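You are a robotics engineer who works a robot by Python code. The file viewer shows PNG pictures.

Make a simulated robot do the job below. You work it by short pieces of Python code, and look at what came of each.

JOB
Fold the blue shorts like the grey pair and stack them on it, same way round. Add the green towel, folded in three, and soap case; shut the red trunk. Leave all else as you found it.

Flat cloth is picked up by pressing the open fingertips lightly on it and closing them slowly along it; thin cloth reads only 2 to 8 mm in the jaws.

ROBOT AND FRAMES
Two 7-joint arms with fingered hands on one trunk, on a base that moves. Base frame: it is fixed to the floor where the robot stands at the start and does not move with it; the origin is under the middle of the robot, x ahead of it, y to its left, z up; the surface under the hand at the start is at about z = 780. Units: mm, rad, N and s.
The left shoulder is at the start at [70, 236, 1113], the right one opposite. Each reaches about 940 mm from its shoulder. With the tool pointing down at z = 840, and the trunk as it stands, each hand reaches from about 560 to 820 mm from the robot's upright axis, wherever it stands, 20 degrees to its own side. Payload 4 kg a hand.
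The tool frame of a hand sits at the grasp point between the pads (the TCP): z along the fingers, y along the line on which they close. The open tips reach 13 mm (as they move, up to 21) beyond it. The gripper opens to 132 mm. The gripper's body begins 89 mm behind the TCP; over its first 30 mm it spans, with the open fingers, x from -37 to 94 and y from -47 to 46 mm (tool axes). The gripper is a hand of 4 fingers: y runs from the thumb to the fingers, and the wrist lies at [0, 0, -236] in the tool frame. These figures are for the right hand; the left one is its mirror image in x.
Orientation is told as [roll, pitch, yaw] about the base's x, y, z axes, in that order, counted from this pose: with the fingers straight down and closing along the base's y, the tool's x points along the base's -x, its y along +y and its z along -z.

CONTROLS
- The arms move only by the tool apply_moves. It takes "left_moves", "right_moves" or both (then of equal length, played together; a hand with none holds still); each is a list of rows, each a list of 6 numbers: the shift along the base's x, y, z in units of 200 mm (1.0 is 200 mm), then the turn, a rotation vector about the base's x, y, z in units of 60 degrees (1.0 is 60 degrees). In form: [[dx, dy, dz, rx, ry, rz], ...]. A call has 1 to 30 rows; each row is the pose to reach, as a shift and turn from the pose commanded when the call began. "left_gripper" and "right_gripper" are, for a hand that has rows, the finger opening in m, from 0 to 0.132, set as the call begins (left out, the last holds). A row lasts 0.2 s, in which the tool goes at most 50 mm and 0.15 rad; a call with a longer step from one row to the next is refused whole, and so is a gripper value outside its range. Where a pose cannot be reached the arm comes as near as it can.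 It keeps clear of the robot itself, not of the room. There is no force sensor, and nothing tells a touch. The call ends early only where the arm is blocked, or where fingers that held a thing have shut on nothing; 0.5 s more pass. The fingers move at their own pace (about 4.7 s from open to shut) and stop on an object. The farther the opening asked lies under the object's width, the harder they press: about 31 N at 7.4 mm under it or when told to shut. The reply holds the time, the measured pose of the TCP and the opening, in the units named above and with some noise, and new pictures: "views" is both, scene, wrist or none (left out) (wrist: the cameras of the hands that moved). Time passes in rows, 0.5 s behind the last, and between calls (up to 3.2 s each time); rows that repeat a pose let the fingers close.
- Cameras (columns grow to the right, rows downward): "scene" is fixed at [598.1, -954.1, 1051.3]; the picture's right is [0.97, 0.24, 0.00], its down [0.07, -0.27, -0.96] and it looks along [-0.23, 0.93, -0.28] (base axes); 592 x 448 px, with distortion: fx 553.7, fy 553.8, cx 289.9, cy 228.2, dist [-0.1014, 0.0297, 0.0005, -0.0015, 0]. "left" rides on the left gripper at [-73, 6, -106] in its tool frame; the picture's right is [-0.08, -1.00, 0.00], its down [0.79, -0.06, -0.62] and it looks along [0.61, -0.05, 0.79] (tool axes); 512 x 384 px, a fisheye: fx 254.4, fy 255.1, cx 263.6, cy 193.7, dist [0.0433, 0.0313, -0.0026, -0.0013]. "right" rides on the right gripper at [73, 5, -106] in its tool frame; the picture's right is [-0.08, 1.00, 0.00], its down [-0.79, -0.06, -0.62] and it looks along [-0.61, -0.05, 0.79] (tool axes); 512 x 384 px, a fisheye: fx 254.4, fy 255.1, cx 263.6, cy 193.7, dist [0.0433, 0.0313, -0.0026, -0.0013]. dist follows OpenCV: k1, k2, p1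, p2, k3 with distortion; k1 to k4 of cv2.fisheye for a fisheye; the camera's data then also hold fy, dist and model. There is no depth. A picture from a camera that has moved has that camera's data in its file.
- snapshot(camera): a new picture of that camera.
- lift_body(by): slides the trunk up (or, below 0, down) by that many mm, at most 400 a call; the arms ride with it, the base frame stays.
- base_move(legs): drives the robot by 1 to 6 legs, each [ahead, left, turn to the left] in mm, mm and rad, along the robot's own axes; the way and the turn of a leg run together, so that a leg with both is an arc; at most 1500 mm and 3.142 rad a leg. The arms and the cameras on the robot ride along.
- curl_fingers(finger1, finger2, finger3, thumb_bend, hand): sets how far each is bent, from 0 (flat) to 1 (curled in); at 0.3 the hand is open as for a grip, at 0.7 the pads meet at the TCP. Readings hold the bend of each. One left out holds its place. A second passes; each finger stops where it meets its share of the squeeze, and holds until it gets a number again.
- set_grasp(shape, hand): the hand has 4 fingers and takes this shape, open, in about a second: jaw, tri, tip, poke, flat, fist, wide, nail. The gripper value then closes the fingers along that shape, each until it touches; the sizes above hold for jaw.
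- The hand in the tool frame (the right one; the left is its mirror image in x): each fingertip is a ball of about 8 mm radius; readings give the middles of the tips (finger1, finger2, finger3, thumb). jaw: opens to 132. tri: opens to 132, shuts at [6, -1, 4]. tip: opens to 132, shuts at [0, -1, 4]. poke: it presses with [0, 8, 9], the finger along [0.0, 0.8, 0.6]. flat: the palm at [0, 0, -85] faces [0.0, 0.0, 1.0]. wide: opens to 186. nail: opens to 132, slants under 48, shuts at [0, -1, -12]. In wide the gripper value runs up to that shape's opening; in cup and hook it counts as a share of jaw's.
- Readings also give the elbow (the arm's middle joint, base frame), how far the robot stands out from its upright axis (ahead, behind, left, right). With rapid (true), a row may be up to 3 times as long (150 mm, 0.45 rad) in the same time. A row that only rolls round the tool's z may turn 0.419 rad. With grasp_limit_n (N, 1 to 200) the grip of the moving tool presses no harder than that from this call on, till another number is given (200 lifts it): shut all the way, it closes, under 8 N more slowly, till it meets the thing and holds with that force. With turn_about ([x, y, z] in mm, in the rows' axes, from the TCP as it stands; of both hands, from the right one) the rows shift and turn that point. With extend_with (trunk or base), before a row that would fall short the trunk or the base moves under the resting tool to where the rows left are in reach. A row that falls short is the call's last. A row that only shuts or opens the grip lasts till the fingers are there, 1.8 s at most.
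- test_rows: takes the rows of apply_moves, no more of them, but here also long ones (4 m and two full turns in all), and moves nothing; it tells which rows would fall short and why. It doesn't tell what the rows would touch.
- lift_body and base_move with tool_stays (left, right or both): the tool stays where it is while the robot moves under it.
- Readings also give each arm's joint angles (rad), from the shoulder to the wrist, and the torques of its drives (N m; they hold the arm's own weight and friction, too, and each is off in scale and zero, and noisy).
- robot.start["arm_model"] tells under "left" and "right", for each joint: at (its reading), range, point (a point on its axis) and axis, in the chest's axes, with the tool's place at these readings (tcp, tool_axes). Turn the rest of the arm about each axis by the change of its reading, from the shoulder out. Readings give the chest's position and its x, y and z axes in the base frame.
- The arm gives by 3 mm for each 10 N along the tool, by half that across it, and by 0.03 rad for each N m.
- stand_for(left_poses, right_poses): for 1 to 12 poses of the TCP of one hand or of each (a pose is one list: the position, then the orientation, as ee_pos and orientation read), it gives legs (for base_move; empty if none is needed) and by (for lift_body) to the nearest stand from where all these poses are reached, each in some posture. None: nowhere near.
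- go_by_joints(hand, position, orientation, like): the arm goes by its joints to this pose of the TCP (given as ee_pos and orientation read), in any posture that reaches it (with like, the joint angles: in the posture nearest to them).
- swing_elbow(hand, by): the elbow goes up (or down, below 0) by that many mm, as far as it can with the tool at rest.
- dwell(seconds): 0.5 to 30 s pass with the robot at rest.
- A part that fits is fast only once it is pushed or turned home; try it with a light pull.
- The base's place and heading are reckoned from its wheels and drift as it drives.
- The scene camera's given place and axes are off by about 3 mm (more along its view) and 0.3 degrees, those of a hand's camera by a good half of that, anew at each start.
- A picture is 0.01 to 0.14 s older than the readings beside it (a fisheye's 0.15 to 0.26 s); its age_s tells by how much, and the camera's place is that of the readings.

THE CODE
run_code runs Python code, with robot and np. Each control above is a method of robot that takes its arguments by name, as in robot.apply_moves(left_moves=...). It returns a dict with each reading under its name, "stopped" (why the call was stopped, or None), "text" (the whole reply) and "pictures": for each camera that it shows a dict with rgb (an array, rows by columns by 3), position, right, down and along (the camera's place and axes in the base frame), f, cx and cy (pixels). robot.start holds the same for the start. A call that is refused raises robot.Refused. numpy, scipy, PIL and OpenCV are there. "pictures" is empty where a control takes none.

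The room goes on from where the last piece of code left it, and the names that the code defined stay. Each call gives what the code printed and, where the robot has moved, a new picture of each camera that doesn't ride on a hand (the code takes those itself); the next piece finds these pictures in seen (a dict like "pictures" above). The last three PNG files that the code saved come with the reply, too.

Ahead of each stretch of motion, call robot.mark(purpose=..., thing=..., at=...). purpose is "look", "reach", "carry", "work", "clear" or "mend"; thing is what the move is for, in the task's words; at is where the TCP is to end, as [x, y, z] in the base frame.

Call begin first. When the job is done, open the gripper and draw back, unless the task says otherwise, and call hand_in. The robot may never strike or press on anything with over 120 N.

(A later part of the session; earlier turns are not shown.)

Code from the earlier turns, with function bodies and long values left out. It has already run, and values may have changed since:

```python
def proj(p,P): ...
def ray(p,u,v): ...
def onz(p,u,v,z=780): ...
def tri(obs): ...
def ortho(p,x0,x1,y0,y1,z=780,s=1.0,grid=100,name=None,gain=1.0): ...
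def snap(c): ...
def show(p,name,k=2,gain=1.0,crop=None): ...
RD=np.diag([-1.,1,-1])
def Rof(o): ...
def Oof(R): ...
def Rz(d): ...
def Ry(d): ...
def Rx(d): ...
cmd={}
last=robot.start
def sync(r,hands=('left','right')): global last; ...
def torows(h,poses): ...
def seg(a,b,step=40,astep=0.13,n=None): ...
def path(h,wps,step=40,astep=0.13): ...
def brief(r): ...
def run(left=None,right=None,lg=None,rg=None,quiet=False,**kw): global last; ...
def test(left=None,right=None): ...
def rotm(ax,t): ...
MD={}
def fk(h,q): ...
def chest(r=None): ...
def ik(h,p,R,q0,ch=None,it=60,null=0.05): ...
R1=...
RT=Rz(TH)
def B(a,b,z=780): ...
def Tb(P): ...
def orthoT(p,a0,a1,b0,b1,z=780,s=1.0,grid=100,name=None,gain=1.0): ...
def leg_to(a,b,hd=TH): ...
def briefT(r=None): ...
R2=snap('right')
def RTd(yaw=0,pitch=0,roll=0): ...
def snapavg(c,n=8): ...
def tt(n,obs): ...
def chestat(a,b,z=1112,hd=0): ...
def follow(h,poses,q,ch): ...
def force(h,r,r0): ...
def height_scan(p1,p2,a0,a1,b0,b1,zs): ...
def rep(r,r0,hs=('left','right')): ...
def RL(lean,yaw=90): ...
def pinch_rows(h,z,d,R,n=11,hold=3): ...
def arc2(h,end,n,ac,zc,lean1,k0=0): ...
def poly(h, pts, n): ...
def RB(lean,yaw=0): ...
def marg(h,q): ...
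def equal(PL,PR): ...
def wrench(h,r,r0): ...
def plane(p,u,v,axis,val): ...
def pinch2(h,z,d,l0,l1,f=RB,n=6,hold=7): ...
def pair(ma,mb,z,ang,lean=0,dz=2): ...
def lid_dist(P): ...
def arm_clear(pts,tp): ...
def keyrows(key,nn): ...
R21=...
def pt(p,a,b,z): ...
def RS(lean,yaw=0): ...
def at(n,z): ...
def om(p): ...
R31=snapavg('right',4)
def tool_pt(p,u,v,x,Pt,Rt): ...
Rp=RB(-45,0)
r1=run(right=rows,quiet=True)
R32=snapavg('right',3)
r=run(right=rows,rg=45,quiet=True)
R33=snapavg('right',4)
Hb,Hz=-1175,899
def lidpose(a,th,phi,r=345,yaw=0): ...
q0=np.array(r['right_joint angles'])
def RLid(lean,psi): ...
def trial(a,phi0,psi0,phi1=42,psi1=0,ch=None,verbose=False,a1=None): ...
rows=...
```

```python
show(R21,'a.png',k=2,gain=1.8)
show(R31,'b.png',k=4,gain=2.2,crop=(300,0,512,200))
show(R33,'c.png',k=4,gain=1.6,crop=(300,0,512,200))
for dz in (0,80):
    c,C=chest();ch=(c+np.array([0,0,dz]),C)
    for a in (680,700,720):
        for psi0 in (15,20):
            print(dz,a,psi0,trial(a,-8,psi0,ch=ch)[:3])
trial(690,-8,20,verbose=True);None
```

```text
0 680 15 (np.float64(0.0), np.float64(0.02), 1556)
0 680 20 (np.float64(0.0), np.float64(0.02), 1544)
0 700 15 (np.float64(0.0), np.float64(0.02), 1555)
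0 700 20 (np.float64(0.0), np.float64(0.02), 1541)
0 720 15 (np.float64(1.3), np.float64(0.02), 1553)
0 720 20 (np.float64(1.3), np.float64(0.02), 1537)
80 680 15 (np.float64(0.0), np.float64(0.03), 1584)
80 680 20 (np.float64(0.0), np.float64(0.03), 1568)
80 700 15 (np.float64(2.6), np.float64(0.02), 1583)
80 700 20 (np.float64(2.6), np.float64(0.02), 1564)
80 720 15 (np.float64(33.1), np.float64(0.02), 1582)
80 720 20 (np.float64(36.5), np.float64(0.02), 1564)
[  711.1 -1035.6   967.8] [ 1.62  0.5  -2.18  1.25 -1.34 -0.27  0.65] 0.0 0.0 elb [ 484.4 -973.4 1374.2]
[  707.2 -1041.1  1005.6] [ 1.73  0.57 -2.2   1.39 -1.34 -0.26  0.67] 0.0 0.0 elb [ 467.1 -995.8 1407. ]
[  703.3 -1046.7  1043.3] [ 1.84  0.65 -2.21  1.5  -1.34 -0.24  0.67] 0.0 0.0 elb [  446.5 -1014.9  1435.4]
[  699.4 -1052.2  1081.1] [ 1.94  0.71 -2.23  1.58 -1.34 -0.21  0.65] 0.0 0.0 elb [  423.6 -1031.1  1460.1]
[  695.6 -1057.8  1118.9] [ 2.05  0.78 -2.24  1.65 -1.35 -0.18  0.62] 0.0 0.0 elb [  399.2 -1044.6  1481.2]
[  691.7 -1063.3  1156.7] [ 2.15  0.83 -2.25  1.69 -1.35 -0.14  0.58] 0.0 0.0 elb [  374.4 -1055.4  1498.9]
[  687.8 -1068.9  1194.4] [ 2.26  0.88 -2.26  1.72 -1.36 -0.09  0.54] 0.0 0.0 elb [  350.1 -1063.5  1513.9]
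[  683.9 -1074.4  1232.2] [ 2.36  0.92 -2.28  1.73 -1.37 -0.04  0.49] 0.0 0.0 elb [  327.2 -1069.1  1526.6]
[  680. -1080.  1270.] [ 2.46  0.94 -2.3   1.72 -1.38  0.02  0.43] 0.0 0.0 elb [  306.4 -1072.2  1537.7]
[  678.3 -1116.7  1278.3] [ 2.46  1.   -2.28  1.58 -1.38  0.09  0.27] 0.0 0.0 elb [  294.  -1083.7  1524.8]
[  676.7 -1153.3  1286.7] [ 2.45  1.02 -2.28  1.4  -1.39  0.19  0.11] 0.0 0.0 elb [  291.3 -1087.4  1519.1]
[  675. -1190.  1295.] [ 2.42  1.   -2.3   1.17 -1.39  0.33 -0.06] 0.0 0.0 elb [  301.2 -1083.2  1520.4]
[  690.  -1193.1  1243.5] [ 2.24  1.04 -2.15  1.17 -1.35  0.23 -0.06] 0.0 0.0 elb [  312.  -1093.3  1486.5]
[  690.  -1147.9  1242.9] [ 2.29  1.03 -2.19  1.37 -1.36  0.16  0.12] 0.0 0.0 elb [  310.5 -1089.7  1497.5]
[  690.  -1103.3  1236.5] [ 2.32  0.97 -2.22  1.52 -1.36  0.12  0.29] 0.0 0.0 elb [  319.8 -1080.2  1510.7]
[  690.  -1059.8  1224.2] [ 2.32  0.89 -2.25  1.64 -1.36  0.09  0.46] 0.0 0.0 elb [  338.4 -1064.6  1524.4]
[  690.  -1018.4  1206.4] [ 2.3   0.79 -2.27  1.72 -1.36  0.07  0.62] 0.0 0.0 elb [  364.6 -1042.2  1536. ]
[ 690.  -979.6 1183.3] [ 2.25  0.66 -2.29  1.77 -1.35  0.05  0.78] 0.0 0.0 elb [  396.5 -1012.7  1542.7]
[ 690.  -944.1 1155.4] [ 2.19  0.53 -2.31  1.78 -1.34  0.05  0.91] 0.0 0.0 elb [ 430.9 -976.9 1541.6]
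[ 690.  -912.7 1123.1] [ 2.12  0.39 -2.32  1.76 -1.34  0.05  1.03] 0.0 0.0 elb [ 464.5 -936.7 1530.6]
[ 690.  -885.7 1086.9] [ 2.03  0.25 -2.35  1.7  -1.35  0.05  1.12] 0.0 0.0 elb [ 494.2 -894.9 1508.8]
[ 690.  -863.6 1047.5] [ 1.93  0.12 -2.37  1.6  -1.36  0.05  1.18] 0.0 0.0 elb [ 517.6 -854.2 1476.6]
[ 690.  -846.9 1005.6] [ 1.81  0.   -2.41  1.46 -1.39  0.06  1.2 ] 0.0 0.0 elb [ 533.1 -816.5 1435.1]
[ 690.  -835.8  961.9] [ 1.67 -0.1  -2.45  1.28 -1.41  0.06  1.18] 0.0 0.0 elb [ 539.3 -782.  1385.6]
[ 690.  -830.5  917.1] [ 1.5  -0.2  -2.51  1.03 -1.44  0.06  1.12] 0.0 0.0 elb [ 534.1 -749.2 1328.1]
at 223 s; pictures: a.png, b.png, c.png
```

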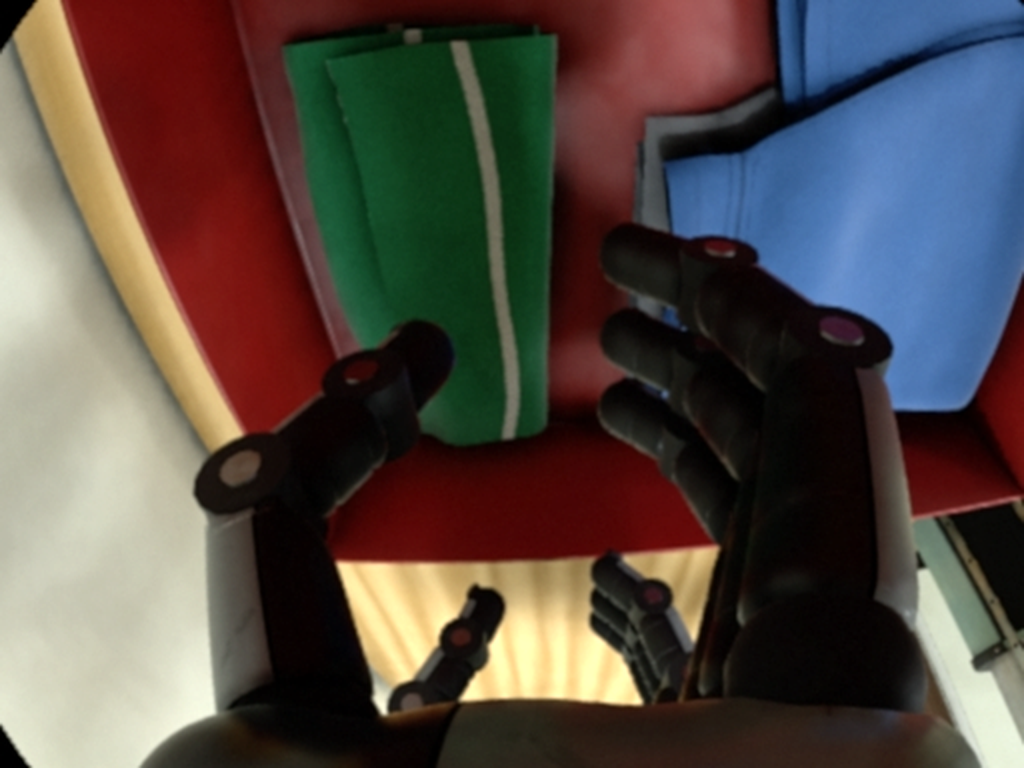

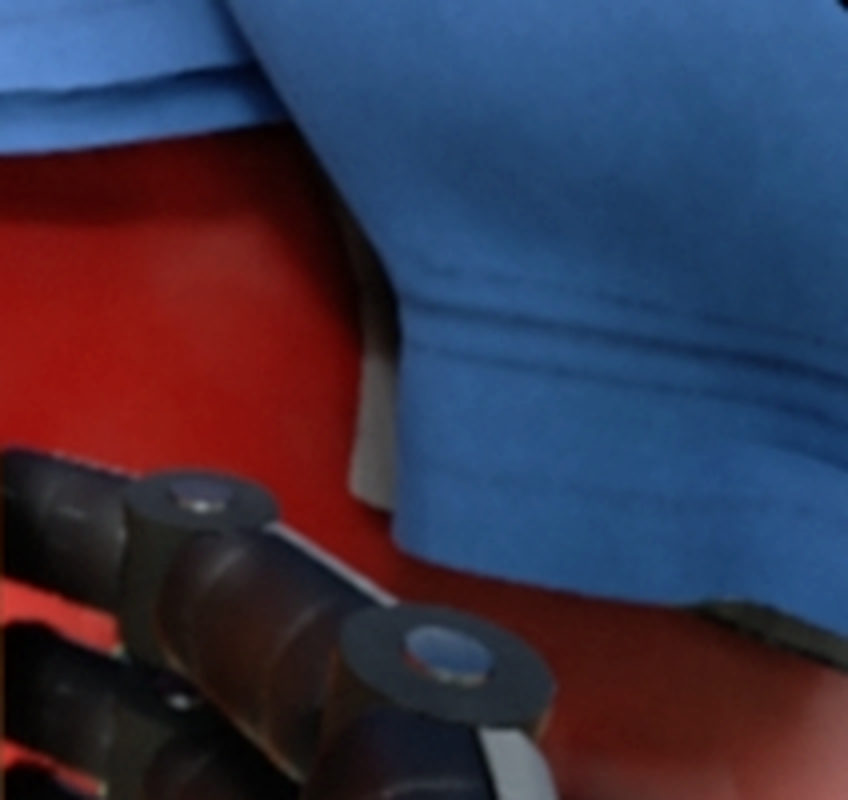

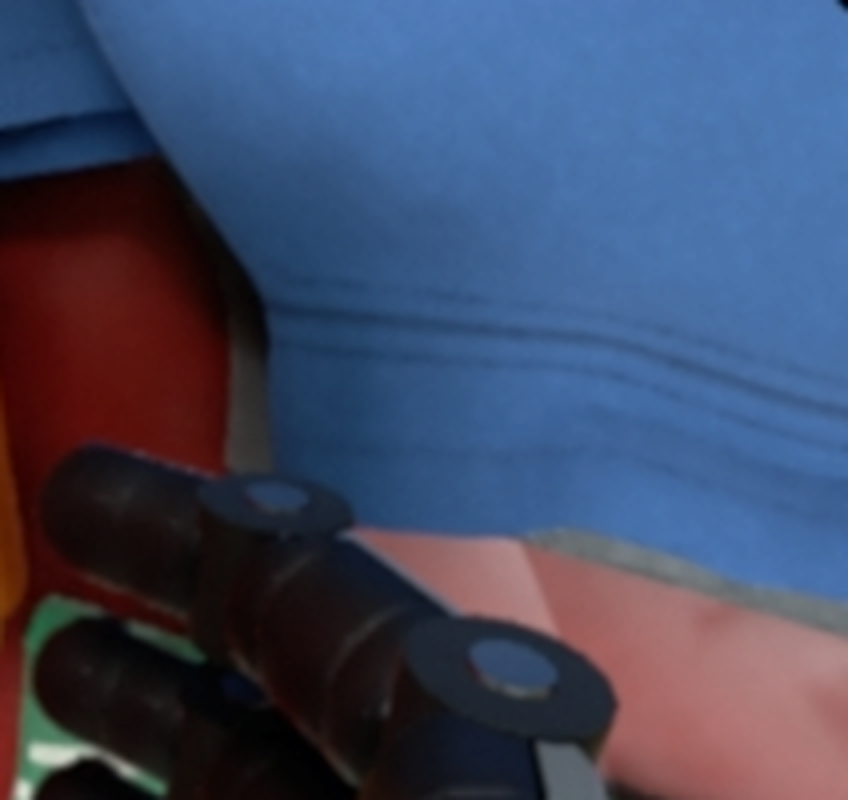

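```python
tt('blue corner',[(R21,666,162),(R31,797.5,272)])
tt('stitch',[(R21,746,152),(R31,799,150),(R33,733,153)])
tt('grey corner',[(R21,646,117),(R31,775,247),(R32,952,455)])
tt('grey corner',[(R31,775,247),(R32,952,455)])
tt('hem top corner',[(R31,517,64),(R32,456,63),(R33,470,86)])
tt('hem low corner',[(R31,551,78),(R32,531,87),(R33,503,98)])
tt('far hinge corner',[(R31,438,545),(R32,385,712),(R33,424,543)])
tt('far floor corner',[(R32,553,590),(R33,524,448)])
for P_,(u,v) in ((R31,(330,207)),(R33,(307,229)),(R31,(438,545)),(R33,(424,543)),(R31,(283,0)),(R33,(246,0))): print(plane(P_,u,v,2,899),plane(P_,u,v,1,-1175))
```

```text
blue corner [  724.5 -1010.4   816.4] [np.float64(3.5), np.float64(5.0)]
stitch [  684.  -1016.    816.1] [np.float64(4.0), np.float64(3.4), np.float64(2.4)]
grey corner [  728.7 -1026.5   792.1] [np.float64(4.9), np.float64(2.3), np.float64(9.2)]
grey corner [  727.7 -1023.6   795.3] [np.float64(1.4), np.float64(2.8)]
hem top corner [  663.1 -1145.2   811.3] [np.float64(0.8), np.float64(0.9), np.float64(0.7)]
hem low corner [  671.4 -1137.7   795.8] [np.float64(1.9), np.float64(2.5), np.float64(0.6)]
far hinge corner [  932.6 -1160.8   905.3] [np.float64(2.2), np.float64(1.7), np.float64(1.5)]
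far floor corner [  931.5 -1153.3   789.7] [np.float64(1.8), np.float64(1.4)]
[  712.4 -1183.9   899. ] [  710.  -1175.    902.5]
[  709.5 -1177.5   899. ] [  708.8 -1175.    900.3]
[  961.3 -1177.6   899. ] [  957.6 -1175.    900. ]
[  943.3 -1169.    899. ] [  952.2 -1175.    895.7]
[  621.3 -1184.6   899. ] [  622.6 -1175.    902.7]
[  607.1 -1179.8   899. ] [  607.9 -1175.    901.6]
at 223 s; pictures: none, as the robot has not moved
```

```python
robot.mark(purpose='reach',thing='lid of the red trunk',at=list(map(float,B(688,-1185,1248))))
rows=poly('right',[((675,-1085,1290),RLid(-18,20))],[9])
r=run(right=rows,rg=70,quiet=True); print(r['stopped'],Tb(r['right_ee_pos']),r['right_joint angles'],Tb(r['right_elbow']),r['chest position'])
R34=snapavg('right',4);show(R34,'r.png',gain=1.2)
L34=snapavg('left',4);show(L34,'l.png',gain=1.2)
```

```text
None [  674.6 -1086.6  1289.9] [2.478, 0.965, -2.243, 1.688, -1.442, 0.058, 0.389] [  296.4 -1078.9  1537. ] [-63.6, -564.5, 1377.3]
at 226 s; pictures: scene, r.png, l.png
```

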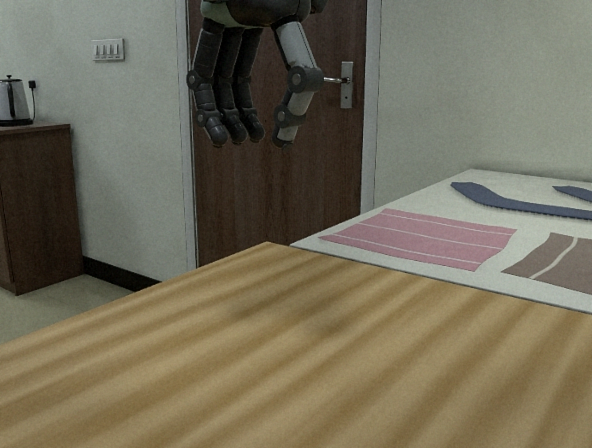

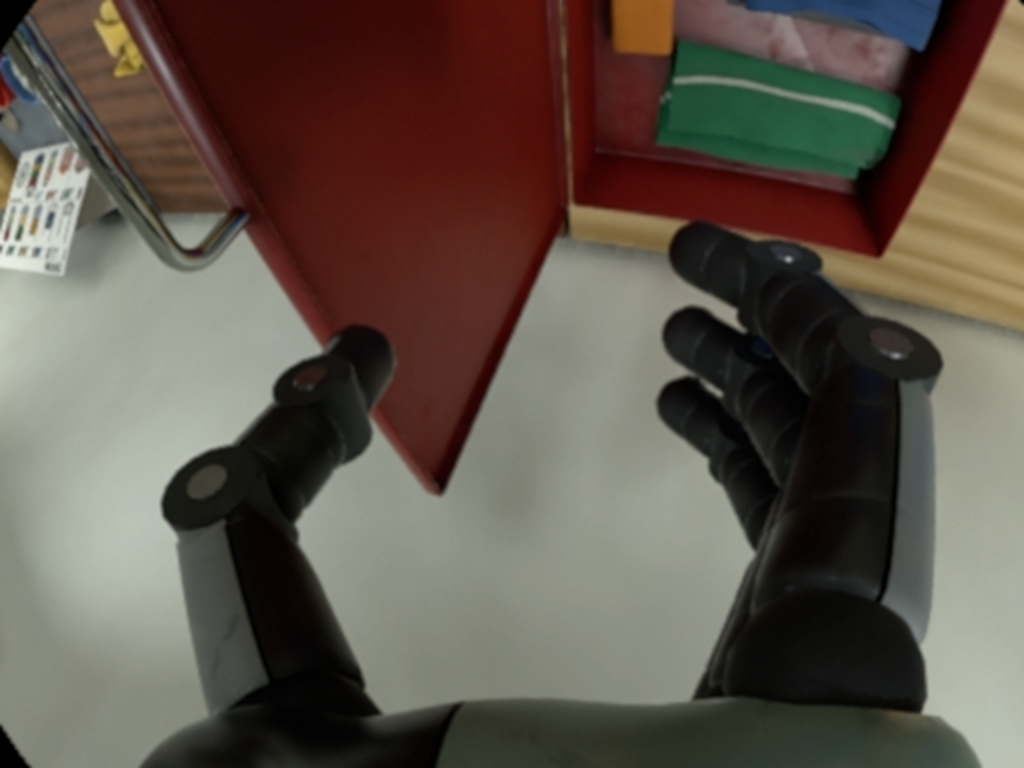

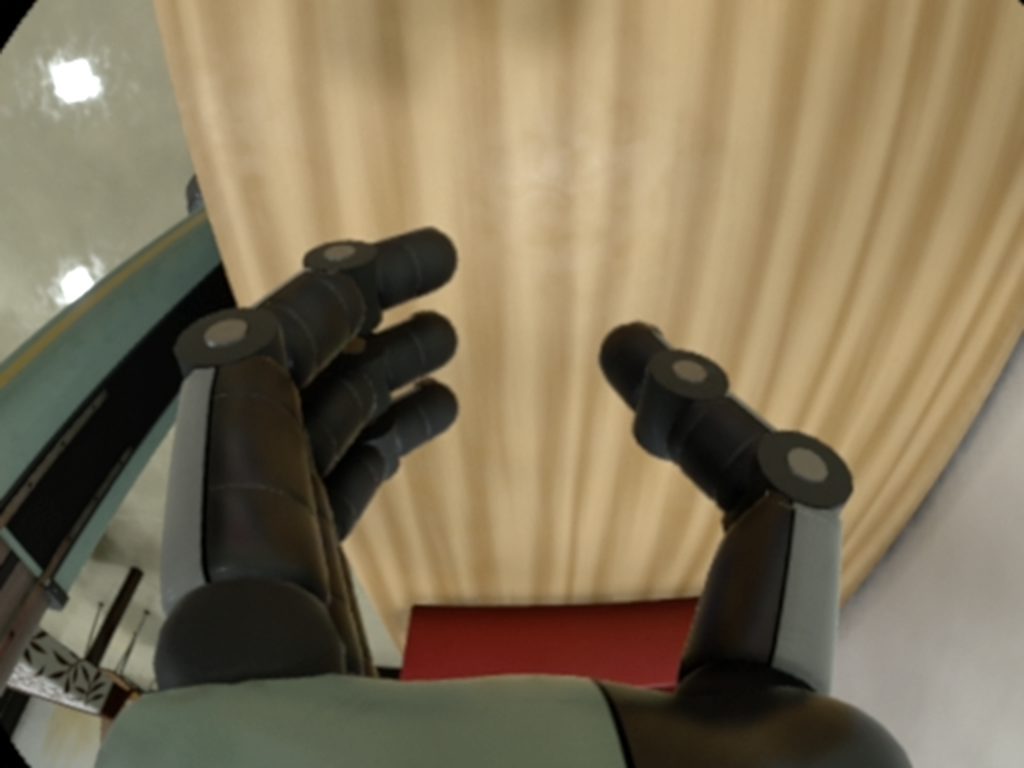

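```python
print(Tb(R34['position']))
for a in (925,932,940): print('top far corner',plane(R34,440,493,0,a),'hinge',plane(R34,566,233,0,a),'rim far left',plane(R34,880,257,0,a))
print(plane(R34,880,257,2,897),plane(R34,572,205,2,897),plane(R34,1003,0,2,897))
for bb in (-1180,-1190,-1200):
    print(bb,'edge',[plane(R34,u,v,1,bb) for u,v in ((437,490),(240,200),(125,0))],'foot',plane(R34,243,213,1,bb),'bar',[plane(R34,u,v,1,bb) for u,v in ((180,262),(110,175),(20,40))])
show(R34,'a.png',k=6,gain=1.5,crop=(0,0,160,150))
show(R34,'b.png',k=6,gain=1.8,crop=(170,80,310,260))
```

```text
[  569.9 -1057.9  1359.6]
top far corner [  925.  -1184.3  1259.4] hinge [  925.  -1161.2   962. ] rim far left [ 925.  -815.8  898.3]
top far corner [  932.  -1186.8  1257.5] hinge [  932.  -1163.3   954.2] rim far left [ 932.  -811.   889.2]
top far corner [  940.  -1189.7  1255.2] hinge [  940.  -1165.6   945.2] rim far left [ 940.  -805.5  878.8]
[ 926.  -815.1  897. ] [  938.6 -1170.1   897. ] [ 640.9 -820.1  897. ]
-1180 edge [array([  904.6, -1180. ,  1263.7]), array([  646.5, -1180. ,  1272.4]), array([  582.5, -1180. ,  1274.7])] foot [  650.4 -1180.   1273.9] bar [array([  644.6, -1180. ,  1300.5]), array([  613.4, -1180. ,  1302. ]), array([  577.7, -1180. ,  1302. ])]
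-1190 edge [array([  932. , -1190. ,  1255.8]), array([  652.8, -1190. ,  1265.3]), array([  583.5, -1190. ,  1267.8])] foot [  657.  -1190.   1266.9] bar [array([  650.7, -1190. ,  1295.7]), array([  616.9, -1190. ,  1297.3]), array([  578.3, -1190. ,  1297.2])]
-1200 edge [array([  959.4, -1200. ,  1248. ]), array([  659. , -1200. ,  1258.2]), array([  584.6, -1200. ,  1260.8])] foot [  663.6 -1200.   1259.8] bar [array([  656.8, -1200. ,  1290.9]), array([  620.5, -1200. ,  1292.5]), array([  579. , -1200. ,  1292.5])]
at 226 s; pictures: a.png, b.png
```

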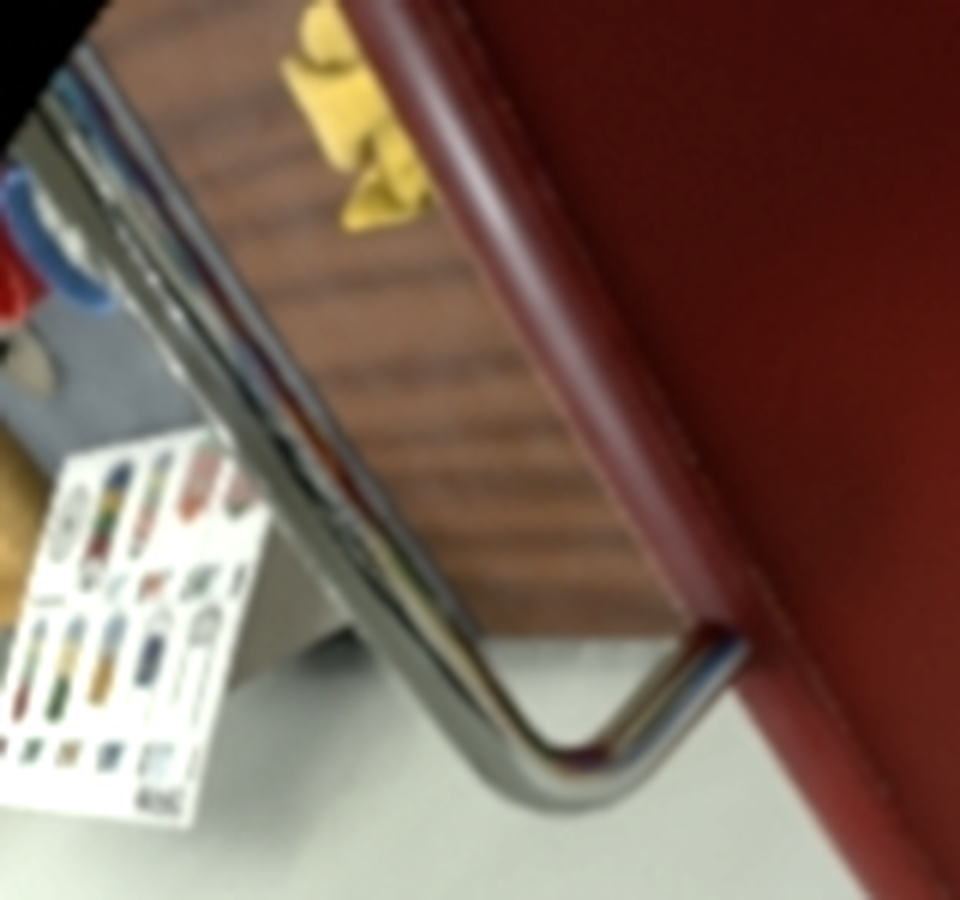

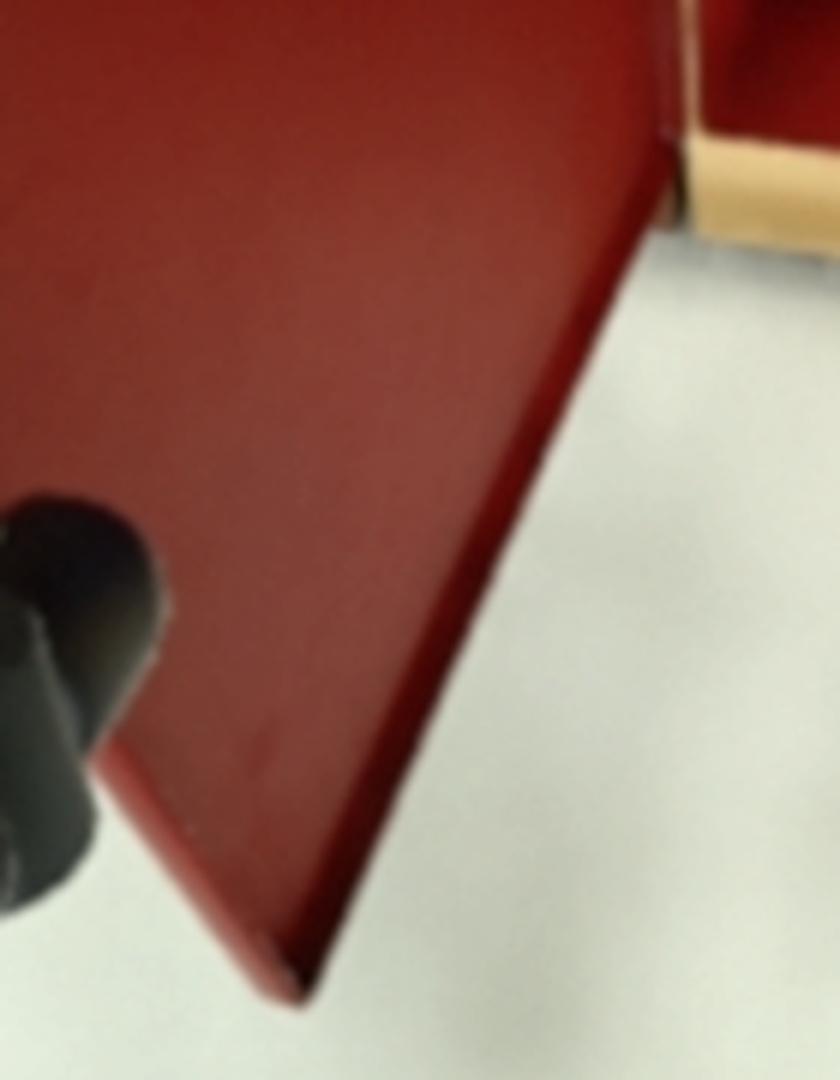

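```python
X=B(600,-1192,1280)
names=[k for k,v in list(globals().items()) if isinstance(v,dict) and 'rgb' in v and k[0] in 'LRS']
for k in names:
    q=globals()[k];d=X-q['position'];c=d@q['along']/np.linalg.norm(d)
    if c>0.2:
        uv=proj(q,X[None])[0];print(k,Tb(q['position']),np.round(uv),round(c,2))
```

```text
R1 [ 537.2 -393.9 1198.2] [197. 347.] 0.8
R2 [ 427.7 -819.  1197.3] [409. 363.] 0.67
R3 [ 546.9 -847.1 1149.9] [346. 574.] 0.24
L5 [ 668.5  119.9 1006.2] [221. 503.] 0.44
L6 [ 880.3   39.  1006.1] [156. 500.] 0.41
L7 [861.4  41.2 909.3] [162. 526.] 0.35
L8 [ 686.3   42.9 1027.6] [214. 499.] 0.45
L9 [ 518.2   38.8 1034. ] [268. 497.] 0.46
L14 [ 522.1 -792.9 1095.5] [301. 581.] 0.24
L15 [ 636.4 -580.  1095.4] [ 47. 506.] 0.26
L16 [ 869.  -474.8  956.4] [105. 560.] 0.21
L17 [ 605.9 -476.7  939.7] [224. 588.] 0.22
L22 [ 672.  -565.2 1066. ] [ 88. 531.] 0.26
L26 [ 602.7 -196.2 1105.6] [266. 492.] 0.47
R34 [  569.9 -1057.9  1359.6] [59. 41.] 0.58
L34 [ 602.6 -197.5 1106.2] [266. 492.] 0.47
at 226 s; pictures: none, as the robot has not moved
```

```python
show(R1,'a.png',k=2,gain=1.3)
show(R2,'b.png',k=2,gain=1.3)
```

```text
at 226 s; pictures: a.png, b.png
```

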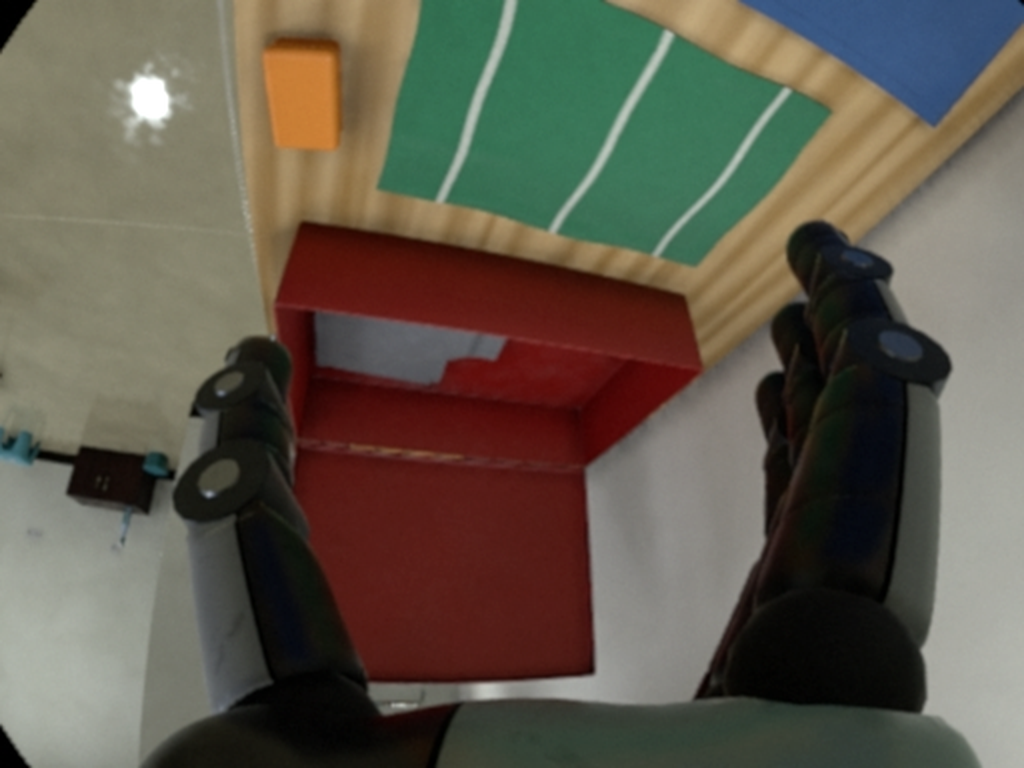

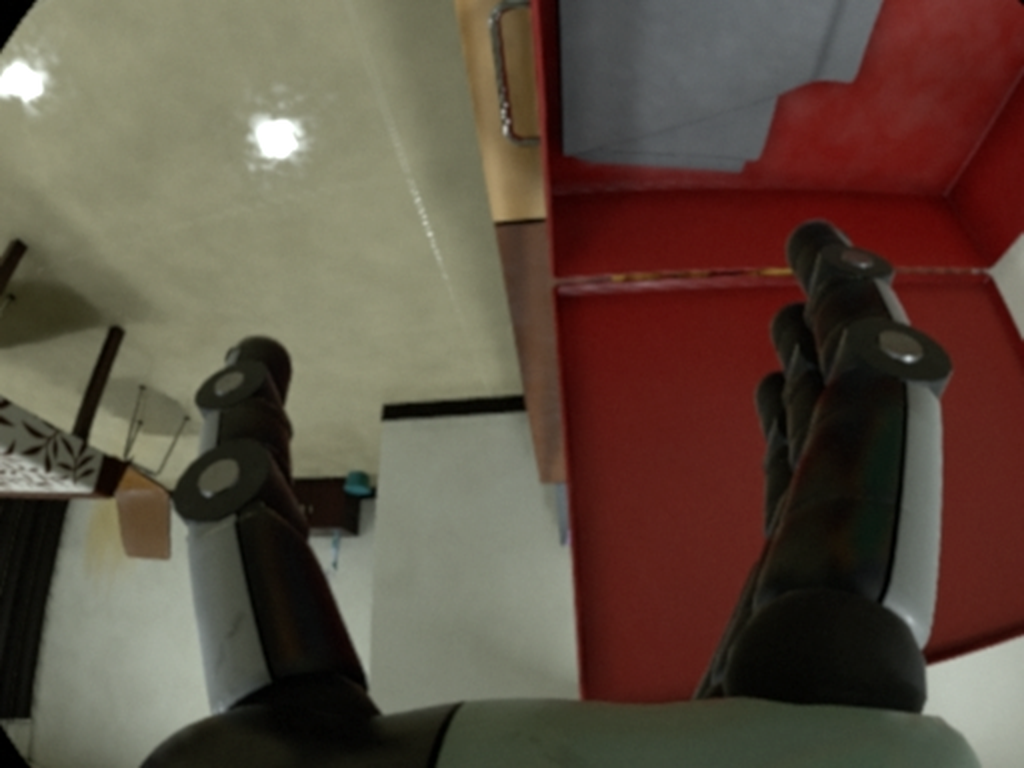

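```python
tt('foot',[(R1,423,682),(R34,243,213)])
tt('bend',[(R1,421,703),(R34,180,262)])
tt('corner',[(R1,594,674),(R34,440,493)])
tt('hinge far',[(R1,586,467),(R2,990,271),(R34,570,205)])
tt('hinge near',[(R1,297,444),(R2,556,283)])
tt('rim far left',[(R1,700,370),(R34,880,257)])
print('near left rim',plane(R1,276,305,2,897))
show(R1,'a.png',k=8,gain=1.3,crop=(160,320,260,370))
# angles of top edge
for u,v in ((427,488),(378,420),(322,343),(236,215),(175,110),(113,0)): print('outer',plane(R34,u,v,1,-1193))
for u,v in ((438,478),(385,400),(335,322),(255,200),(210,115),(152,0)): print('inner',plane(R34,u,v,1,-1185))
```

```text
foot [  648.6 -1187.3  1265.5] [np.float64(2.5), np.float64(11.2)]
bend [  643.4 -1185.3  1295.4] [np.float64(1.7), np.float64(8.8)]
corner [  914.1 -1180.9  1261.3] [np.float64(0.4), np.float64(0.8)]
hinge far [  922.9 -1171.7   905.3] [np.float64(0.9), np.float64(2.7), np.float64(3.4)]
hinge near [  432.6 -1148.    924.7] [np.float64(0.5), np.float64(1.0)]
rim far left [ 917.3 -820.2  903.9] [np.float64(1.1), np.float64(1.2)]
near left rim [ 427.5 -829.8  897. ]
outer [  918.3 -1193.   1260.4]
outer [  808.2 -1193.   1262.1]
outer [  732.6 -1193.   1264.9]
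outer [  657.4 -1193.   1267.6]
outer [  616.7 -1193.   1267.9]
outer [  582.3 -1193.   1268.9]
inner [  911.  -1185.   1252.8]
inner [  791.7 -1185.   1256.8]
inner [  723.2 -1185.   1259. ]
inner [  653.9 -1185.   1263.7]
inner [  621.8 -1185.   1263.7]
inner [  586.4 -1185.   1264. ]
at 226 s; pictures: a.png
```

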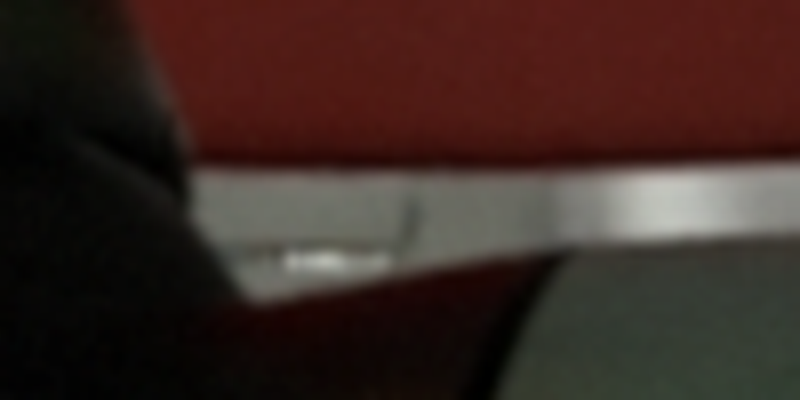

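```python
q0=np.array(r['right_joint angles'])
Hb,Hz,Rr=-1176,901,393.5
def barpose(a,th,phi,psi,zb=-8):
    R_=RLid(th-90+phi,psi);P_=B(a,Hb+Rr*np.cos(np.radians(th)),Hz+Rr*np.sin(np.radians(th)))
    return (P_-R_[:,2]*zb,R_)
def trial2(a,phi0,psi0,phi1,ch,start,verbose=False):
    g=barpose(a,93,phi0,psi0)
    up=(g[0]-g[1][:,2]*40,g[1])
    pre=seg(start,up)+[g]
    arc=[barpose(a,th,phi0+(phi1-phi0)*(93-th)/93,psi0*(th/93)) for th in np.linspace(93,0,11)[1:]]
    q=q0.copy();worst=0;mm=9;ez=0
    for P_,R_ in pre+arc:
        q,e1,e2,pts=ik('right',P_,R_,q,ch,it=30)
        worst=max(worst,e1+300*e2);rg=MD['right']['rg'];m=np.minimum(q-rg[:,0],rg[:,1]-q);mm=min(mm,m.min());ez=max(ez,pts[3][2])
        if verbose: print(Tb(P_),np.round(q,2),round(e1,1),round(e2,3),'elb',Tb(pts[3]))
    return round(float(worst),1),round(float(mm),2),round(ez),pre,arc
c,C=chest()
for back in (0,60,120):
  for dz in (0,80):
    sh=np.array([0,0,dz])-C[:,0]*back;sh[2]=dz
    ch=(c+sh,C);start=(cmd['right'][0]+sh,cmd['right'][1])
    print(back,dz,[(phi0,psi0,phi1,)+trial2(612,phi0,psi0,phi1,ch,start)[:2] for phi0,psi0,phi1 in ((-10,20,40),(-10,10,40),(-20,10,30),(-20,0,30),(-30,10,30))])
```

```text
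0 0 [(-10, 20, 40, 46.4, 0.02), (-10, 10, 40, 63.7, 0.02), (-20, 10, 30, 163.0, 0.02), (-20, 0, 30, 163.0, 0.02), (-30, 10, 30, 163.0, 0.02)]
0 80 [(-10, 20, 40, 49.0, 0.02), (-10, 10, 40, 49.0, 0.02), (-20, 10, 30, 125.7, 0.02), (-20, 0, 30, 127.9, 0.02), (-30, 10, 30, 133.9, 0.02)]
60 0 [(-10, 20, 40, 65.0, 0.02), (-10, 10, 40, 65.0, 0.02), (-20, 10, 30, 126.4, 0.02), (-20, 0, 30, 131.5, 0.02), (-30, 10, 30, 135.3, 0.02)]
60 80 [(-10, 20, 40, 33.4, 0.02), (-10, 10, 40, 0.6, 0.02), (-20, 10, 30, 94.4, 0.02), (-20, 0, 30, 93.2, 0.02), (-30, 10, 30, 98.2, 0.02)]
120 0 [(-10, 20, 40, 46.8, 0.02), (-10, 10, 40, 1468.6, 0.02), (-20, 10, 30, 108.2, 0.02), (-20, 0, 30, 964.7, 0.02), (-30, 10, 30, 114.4, 0.02)]
120 80 [(-10, 20, 40, 175.1, 0.02), (-10, 10, 40, 136.8, 0.02), (-20, 10, 30, 122.3, 0.02), (-20, 0, 30, 1131.5, 0.02), (-30, 10, 30, 118.7, 0.02)]
at 226 s; pictures: none, as the robot has not moved
```

```python
import time
bx,by,bh=last['robot x, y, heading'];base0=np.array([bx,by,0.])
def emul(rows,ahead,left,turn,dz):
    Rh=Rz(np.degrees(bh));nb=base0+Rh@np.array([ahead,left,0.]);Rn=Rz(-turn)
    return [(base0+Rn@(P_-nb)-np.array([0,0,dz]),Rn@R_) for P_,R_ in rows]
def lidrows(a,phi0,psi0,phi1,n=10):
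    g=barpose(a,93,phi0,psi0);up=(g[0]-g[1][:,2]*35,g[1])
    arc=[barpose(a,th,phi0+(phi1-phi0)*(93-th)/93,psi0*(th/93)) for th in np.linspace(93,0,n+1)[1:]]
    out=(arc[-1][0]-arc[-1][1][:,2]*40,arc[-1][1])
    return [up,g]+arc+[out]
def tst(rows):
    t=robot.test_rows(right_moves=torows('right',rows))['text']
    return 'OK' if 'every row' in t else t[28:130].replace('\n',' ')
t0=time.time()
for ah,lf,tu,dz in ((0,0,0,0),(0,0,0,80),(-60,0,0,80),(-100,0,0,80),(-100,0,0,0)):
    for prm in ((-10,20,45),(-10,10,45),(-20,10,45),(-20,0,45),(-20,10,38)):
        print((ah,lf,tu,dz),prm,tst(emul(lidrows(612,*prm),ah,lf,tu,dz)))
print(time.time()-t0)
```

```text
(0, 0, 0, 0) (-10, 20, 45) OK
(0, 0, 0, 0) (-10, 10, 45)  row 1 (row 1: joint 3, 5 at its end (1 is at the shoulder); short by 23.0 mm and 0.052 rad; another p
(0, 0, 0, 0) (-20, 10, 45)  row 1 (row 1: joint 3, 5 at its end (1 is at the shoulder); short by 20.0 mm and 0.035 rad; another p
(0, 0, 0, 0) (-20, 0, 45)  row 1, 2, 3, 4 (row 1: joint 3, 5 at its end (1 is at the shoulder); short by 45.0 mm and 0.14 rad; a
(0, 0, 0, 0) (-20, 10, 38)  row 1, 12, 13 (row 1: joint 3, 5 at its end (1 is at the shoulder); short by 20.0 mm and 0.035 rad; n
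(0, 0, 0, 80) (-10, 20, 45) OK
(0, 0, 0, 80) (-10, 10, 45) OK
(0, 0, 0, 80) (-20, 10, 45) OK
(0, 0, 0, 80) (-20, 0, 45)  row 1 (row 1: joint 3, 5 at its end (1 is at the shoulder); short by 6.0 mm and 0.017 rad; another po
(0, 0, 0, 80) (-20, 10, 38)  row 12, 13 (row 12: joint 3, 5 at its end (1 is at the shoulder); short by 43.0 mm and 0.087 rad; the
(-60, 0, 0, 80) (-10, 20, 45) OK
(-60, 0, 0, 80) (-10, 10, 45) OK
(-60, 0, 0, 80) (-20, 10, 45) OK
(-60, 0, 0, 80) (-20, 0, 45) OK
(-60, 0, 0, 80) (-20, 10, 38)  row 12, 13 (row 12: joint 3, 5 at its end (1 is at the shoulder); short by 53.0 mm and 0.087 rad; ano
(-100, 0, 0, 80) (-10, 20, 45)  row 12, 13 (row 12: the arm can't take that pose from this posture; short by 29.0 mm and 0.035 rad; a
(-100, 0, 0, 80) (-10, 10, 45)  row 12, 13 (row 12: joint 2, 3 at its end (1 is at the shoulder); short by 31.0 mm and 0.035 rad; ano
(-100, 0, 0, 80) (-20, 10, 45)  row 12, 13 (row 12: joint 2, 3, 5 at its end (1 is at the shoulder); short by 33.0 mm and 0.035 rad; 
(-100, 0, 0, 80) (-20, 0, 45)  row 12, 13 (row 12: the arm would meet the robot's body; short by 36.0 mm and 0.017 rad; another post
(-100, 0, 0, 80) (-20, 10, 38)  row 11, 12, 13 (row 11: joint 3, 5 at its end (1 is at the shoulder); short by 11.0 mm and 0.035 rad;
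(-100, 0, 0, 0) (-10, 20, 45)  row 13 (row 13: joint 3, 5 at its end (1 is at the shoulder); short by 11.0 mm and 0.017 rad; the las
(-100, 0, 0, 0) (-10, 10, 45)  row 1, 13 (row 1: joint 3, 5 at its end (1 is at the shoulder); short by 9.0 mm and 0.017 rad; the la
(-100, 0, 0, 0) (-20, 10, 45)  row 13 (row 13: joint 3, 5 at its end (1 is at the shoulder); short by 11.0 mm and 0.017 rad; the las
(-100, 0, 0, 0) (-20, 0, 45)  row 1, 2, 3, 13 (row 1: joint 3, 5 at its end (1 is at the shoulder); short by 30.0 mm and 0.087 rad;
(-100, 0, 0, 0) (-20, 10, 38)  row 11, 12, 13 (row 11: joint 3, 5 at its end (1 is at the shoulder); short by 11.0 mm and 0.035 rad;
2.3515098094940186
at 226 s; pictures: scene
```

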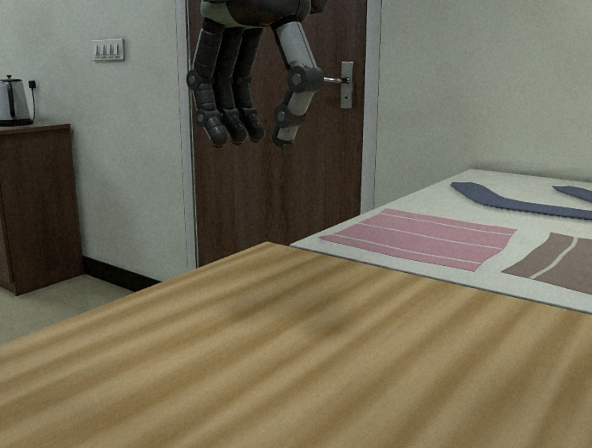

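```python
for dz in (60,70,80):
    print(dz,[tst(emul(lidrows(612,*prm),0,0,0,dz))[:30] for prm in ((-10,10,45),(-10,8,45),(-10,10,43),(-10,10,50))])
robot.mark(purpose='reach',thing='handle of the red trunk lid',at=list(map(float,B(613,-1197,1286))))
r=robot.lift_body(by=75);last=r;sync(r,['left','right'])
print(Tb(r['right_ee_pos']),r['chest position'])
Rh0=RLid(-7,10)
rows=poly('right',[((606,-1192,1330),Rh0)],[4])
t=robot.test_rows(right_moves=torows('right',rows));print(t['text'][:200])
if 'every row' in t['text']:
    r=run(right=rows,rg=46,quiet=True); print(r['stopped'],Tb(r['right_ee_pos']),r['right_joint angles'],Tb(r['right_elbow']),r['chest position'])
    R35=snapavg('right',4);show(R35,'r.png',gain=1.2)
```

```text
60 ['OK', 'OK', 'OK', 'OK']
70 ['OK', 'OK', 'OK', 'OK']
80 ['OK', 'OK', 'OK', 'OK']
[  674.4 -1087.1  1363.6] [-63.4, -564.7, 1452.5]
every row is in reach
right fingertips at the last pose, as now bent (base frame): [[98.0, -1286.0, 1317.0], [119.0, -1295.0, 1321.0], [141.0, -1303.0, 1325.0], [86.0, -1374.0, 1332.0]]
None [  606.5 -1193.1  1330.6] [2.564, 1.051, -2.491, 1.375, -1.464, 0.298, -0.002] [  268.4 -1094.9  1597.1] [-64.1, -565.6, 1452.1]
at 229 s; pictures: scene, r.png
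```

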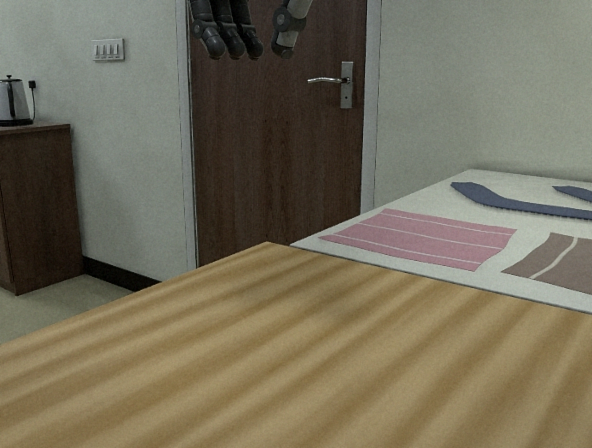

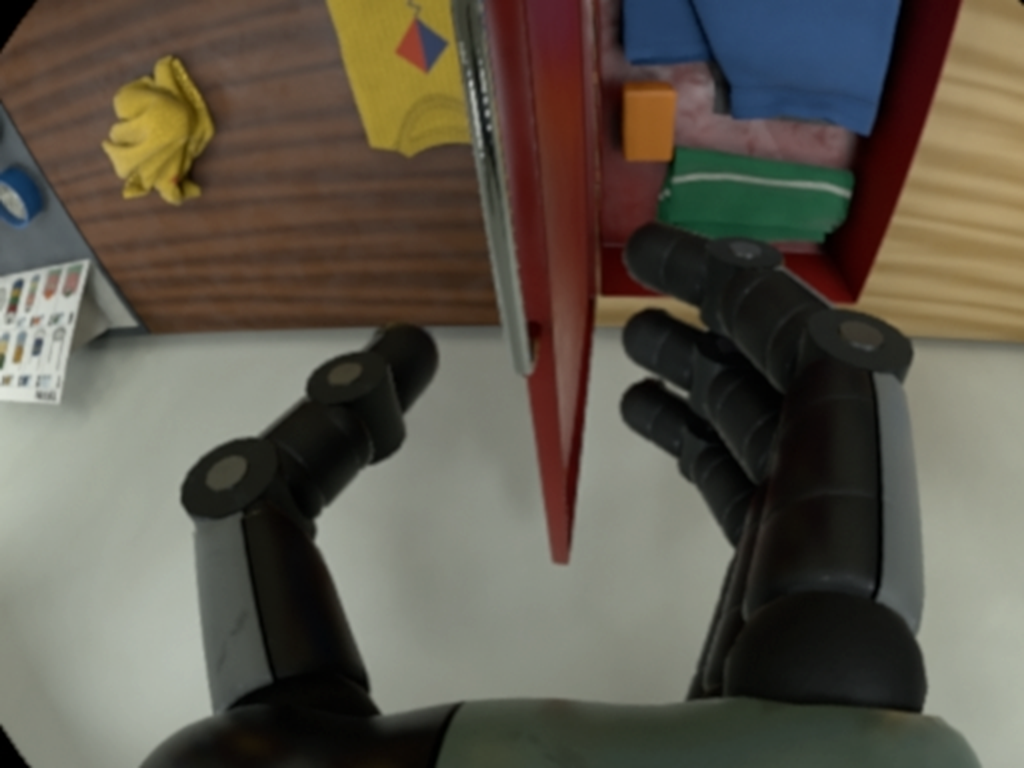

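```python
print(Tb(R35['position']))
tt('bend',[(R35,526,368),(R34,182,262)])
tt('foot',[(R35,533,331),(R34,243,213)])
tt('corner in',[(R35,568,563),(R34,441,494)])
tt('corner out',[(R35,553,562),(R34,427,489)])
tt('rim far left',[(R35,857,302),(R34,880,257)])
tt('hinge far',[(R35,597,295),(R34,570,205),(R31,438,545),(R33,424,543)])
# bar line: intersect R35 rays with the plane through R34's bar line
n=np.cross(ray(R34,150/2,228/2),ray(R34,20/2,42/2));o=R34['position']
for u,v in ((467,0),(480,100),(500,230),(518,330)):
    w=ray(R35,u/2,v/2);X=R35['position']+w*((o-R35['position'])@n)/(w@n);print('bar',Tb(X))
n=np.cross(ray(R34,236/2,215/2),ray(R34,113/2,0));
for u,v in ((487,0),(505,150),(528,380)):
    w=ray(R35,u/2,v/2);X=R35['position']+w*((o-R35['position'])@n)/(w@n);print('edge outer',Tb(X))
for u,v in ((857,302),(910,150),(960,0)): print('left rim outer',plane(R35,u,v,2,897))
for u,v in ((597,295),(598,150),(597,0)): print('hinge',plane(R35,u,v,2,901))
show(R35,'a.png',k=6,gain=1.5,crop=(215,0,325,200))
```

```text
[  515.4 -1176.3  1420.7]
bend [  657.9 -1202.3  1288.3] [np.float64(1.6), np.float64(1.9)]
foot [  665.7 -1203.5  1257.2] [np.float64(0.3), np.float64(0.3)]
corner in [  942.7 -1190.5  1253. ] [np.float64(1.1), np.float64(1.3)]
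corner out [  945.3 -1204.   1251.7] [np.float64(1.0), np.float64(1.1)]
rim far left [ 931.8 -809.5  884.5] [np.float64(1.1), np.float64(1.3)]
hinge far [  937.3 -1169.3   900. ] [np.float64(3.8), np.float64(1.1), np.float64(6.0), np.float64(2.6)]
bar [  529.  -1206.2  1290.4]
bar [  554.4 -1206.2  1290.2]
bar [  594.3 -1205.2  1290.2]
bar [  634.3 -1203.1  1290.7]
edge outer [  532.7 -1207.3  1260.2]
edge outer [  581.3 -1206.9  1259.6]
edge outer [  698.  -1208.1  1256.8]
left rim outer [ 918.4 -819.3  897. ]
left rim outer [ 700.8 -828.1  897. ]
left rim outer [ 537.4 -823.5  897. ]
hinge [  926.3 -1175.    901. ]
hinge [  729.4 -1176.    901. ]
hinge [  576.3 -1175.8   901. ]
at 229 s; pictures: a.png
```

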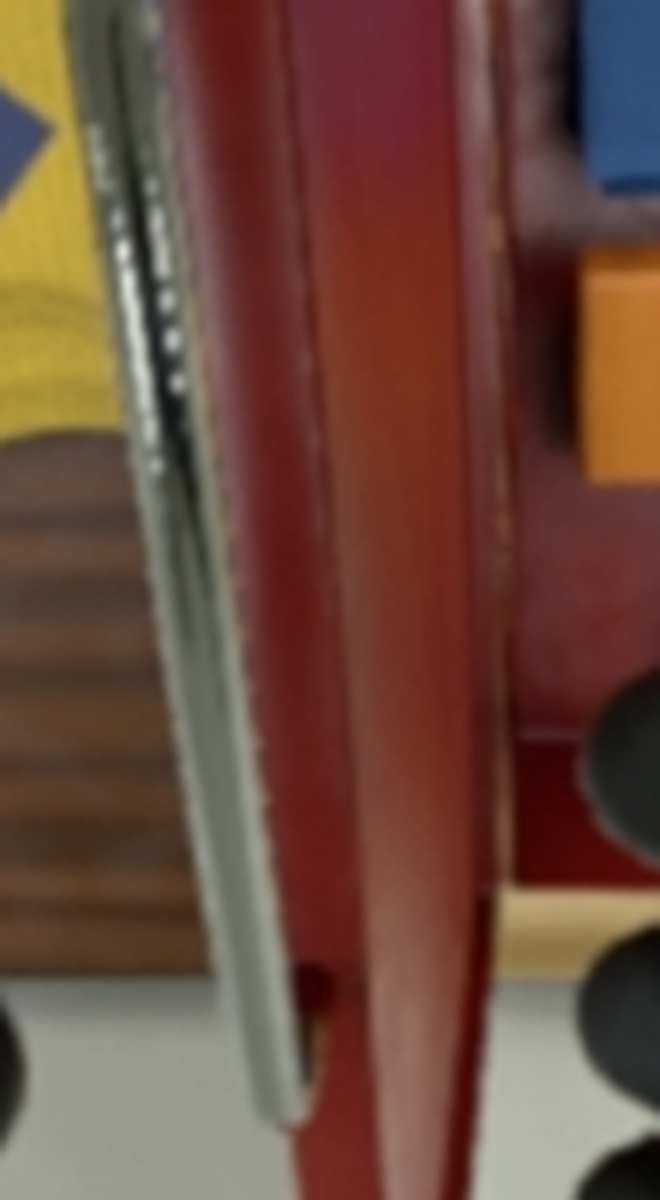

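```python
Hb,Hz,Rr=-1176,898,393.3
TH0,TH1=94.15,1.5
def bp(th,dr=0,dz=0,zb=-7.5,a=615):
    s=(TH0-th)/(TH0-TH1);R_=RLid(-7-40*s,10*max(0,1-s))
    P_=B(a,Hb+(Rr+dr)*np.cos(np.radians(th)),Hz+dz+(Rr+dr)*np.sin(np.radians(th)))
    return (P_-R_[:,2]*zb,R_)
g=bp(TH0);print(Tb(g[0]))
full=[g]+[bp(th) for th in np.linspace(TH0,TH1,16)[1:]]
e=full[-1];print(tst(full+[(e[0]-e[1][:,2]*45,e[1])]))
robot.mark(purpose='reach',thing='handle of the red trunk lid',at=list(map(float,g[0])))
mid=(B(611,-1203,1310),g[1])
r0=run(right=[mid]+seg(mid,g,n=2),rg=30,quiet=True);rep(r0,r0,('right',))
r=run(right=[g]*2,rg=4,grasp_limit_n=12,quiet=True);rep(r,r0,('right',));print(r['stopped'],r['right_bend'])
R36=snapavg('right',4);show(R36,'r.png',gain=1.4)
```

```text
[  616.3 -1205.4  1282.9]
OK
right [  616.4 -1205.   1283.6] cmd [  616.3 -1205.4  1282.9] F [0. 0. 0.] w 29.7 tips [[22.9, 21.1, 4.8], [0.0, 22.9, 3.8], [-23.3, 22.7, 4.0], [0.3, -20.2, 2.3]]
right [  616.3 -1204.4  1283.9] cmd [  616.3 -1205.4  1282.9] F [-0.3  1.7 -1.3] w 3.8 tips [[22.5, 9.6, 5.3], [1.2, 10.3, 5.5], [-22.8, 11.8, 6.6], [-0.2, -12.2, 3.9]]
None [0.69, 0.69, 0.67, 0.69]
at 232 s; pictures: scene, r.png
```

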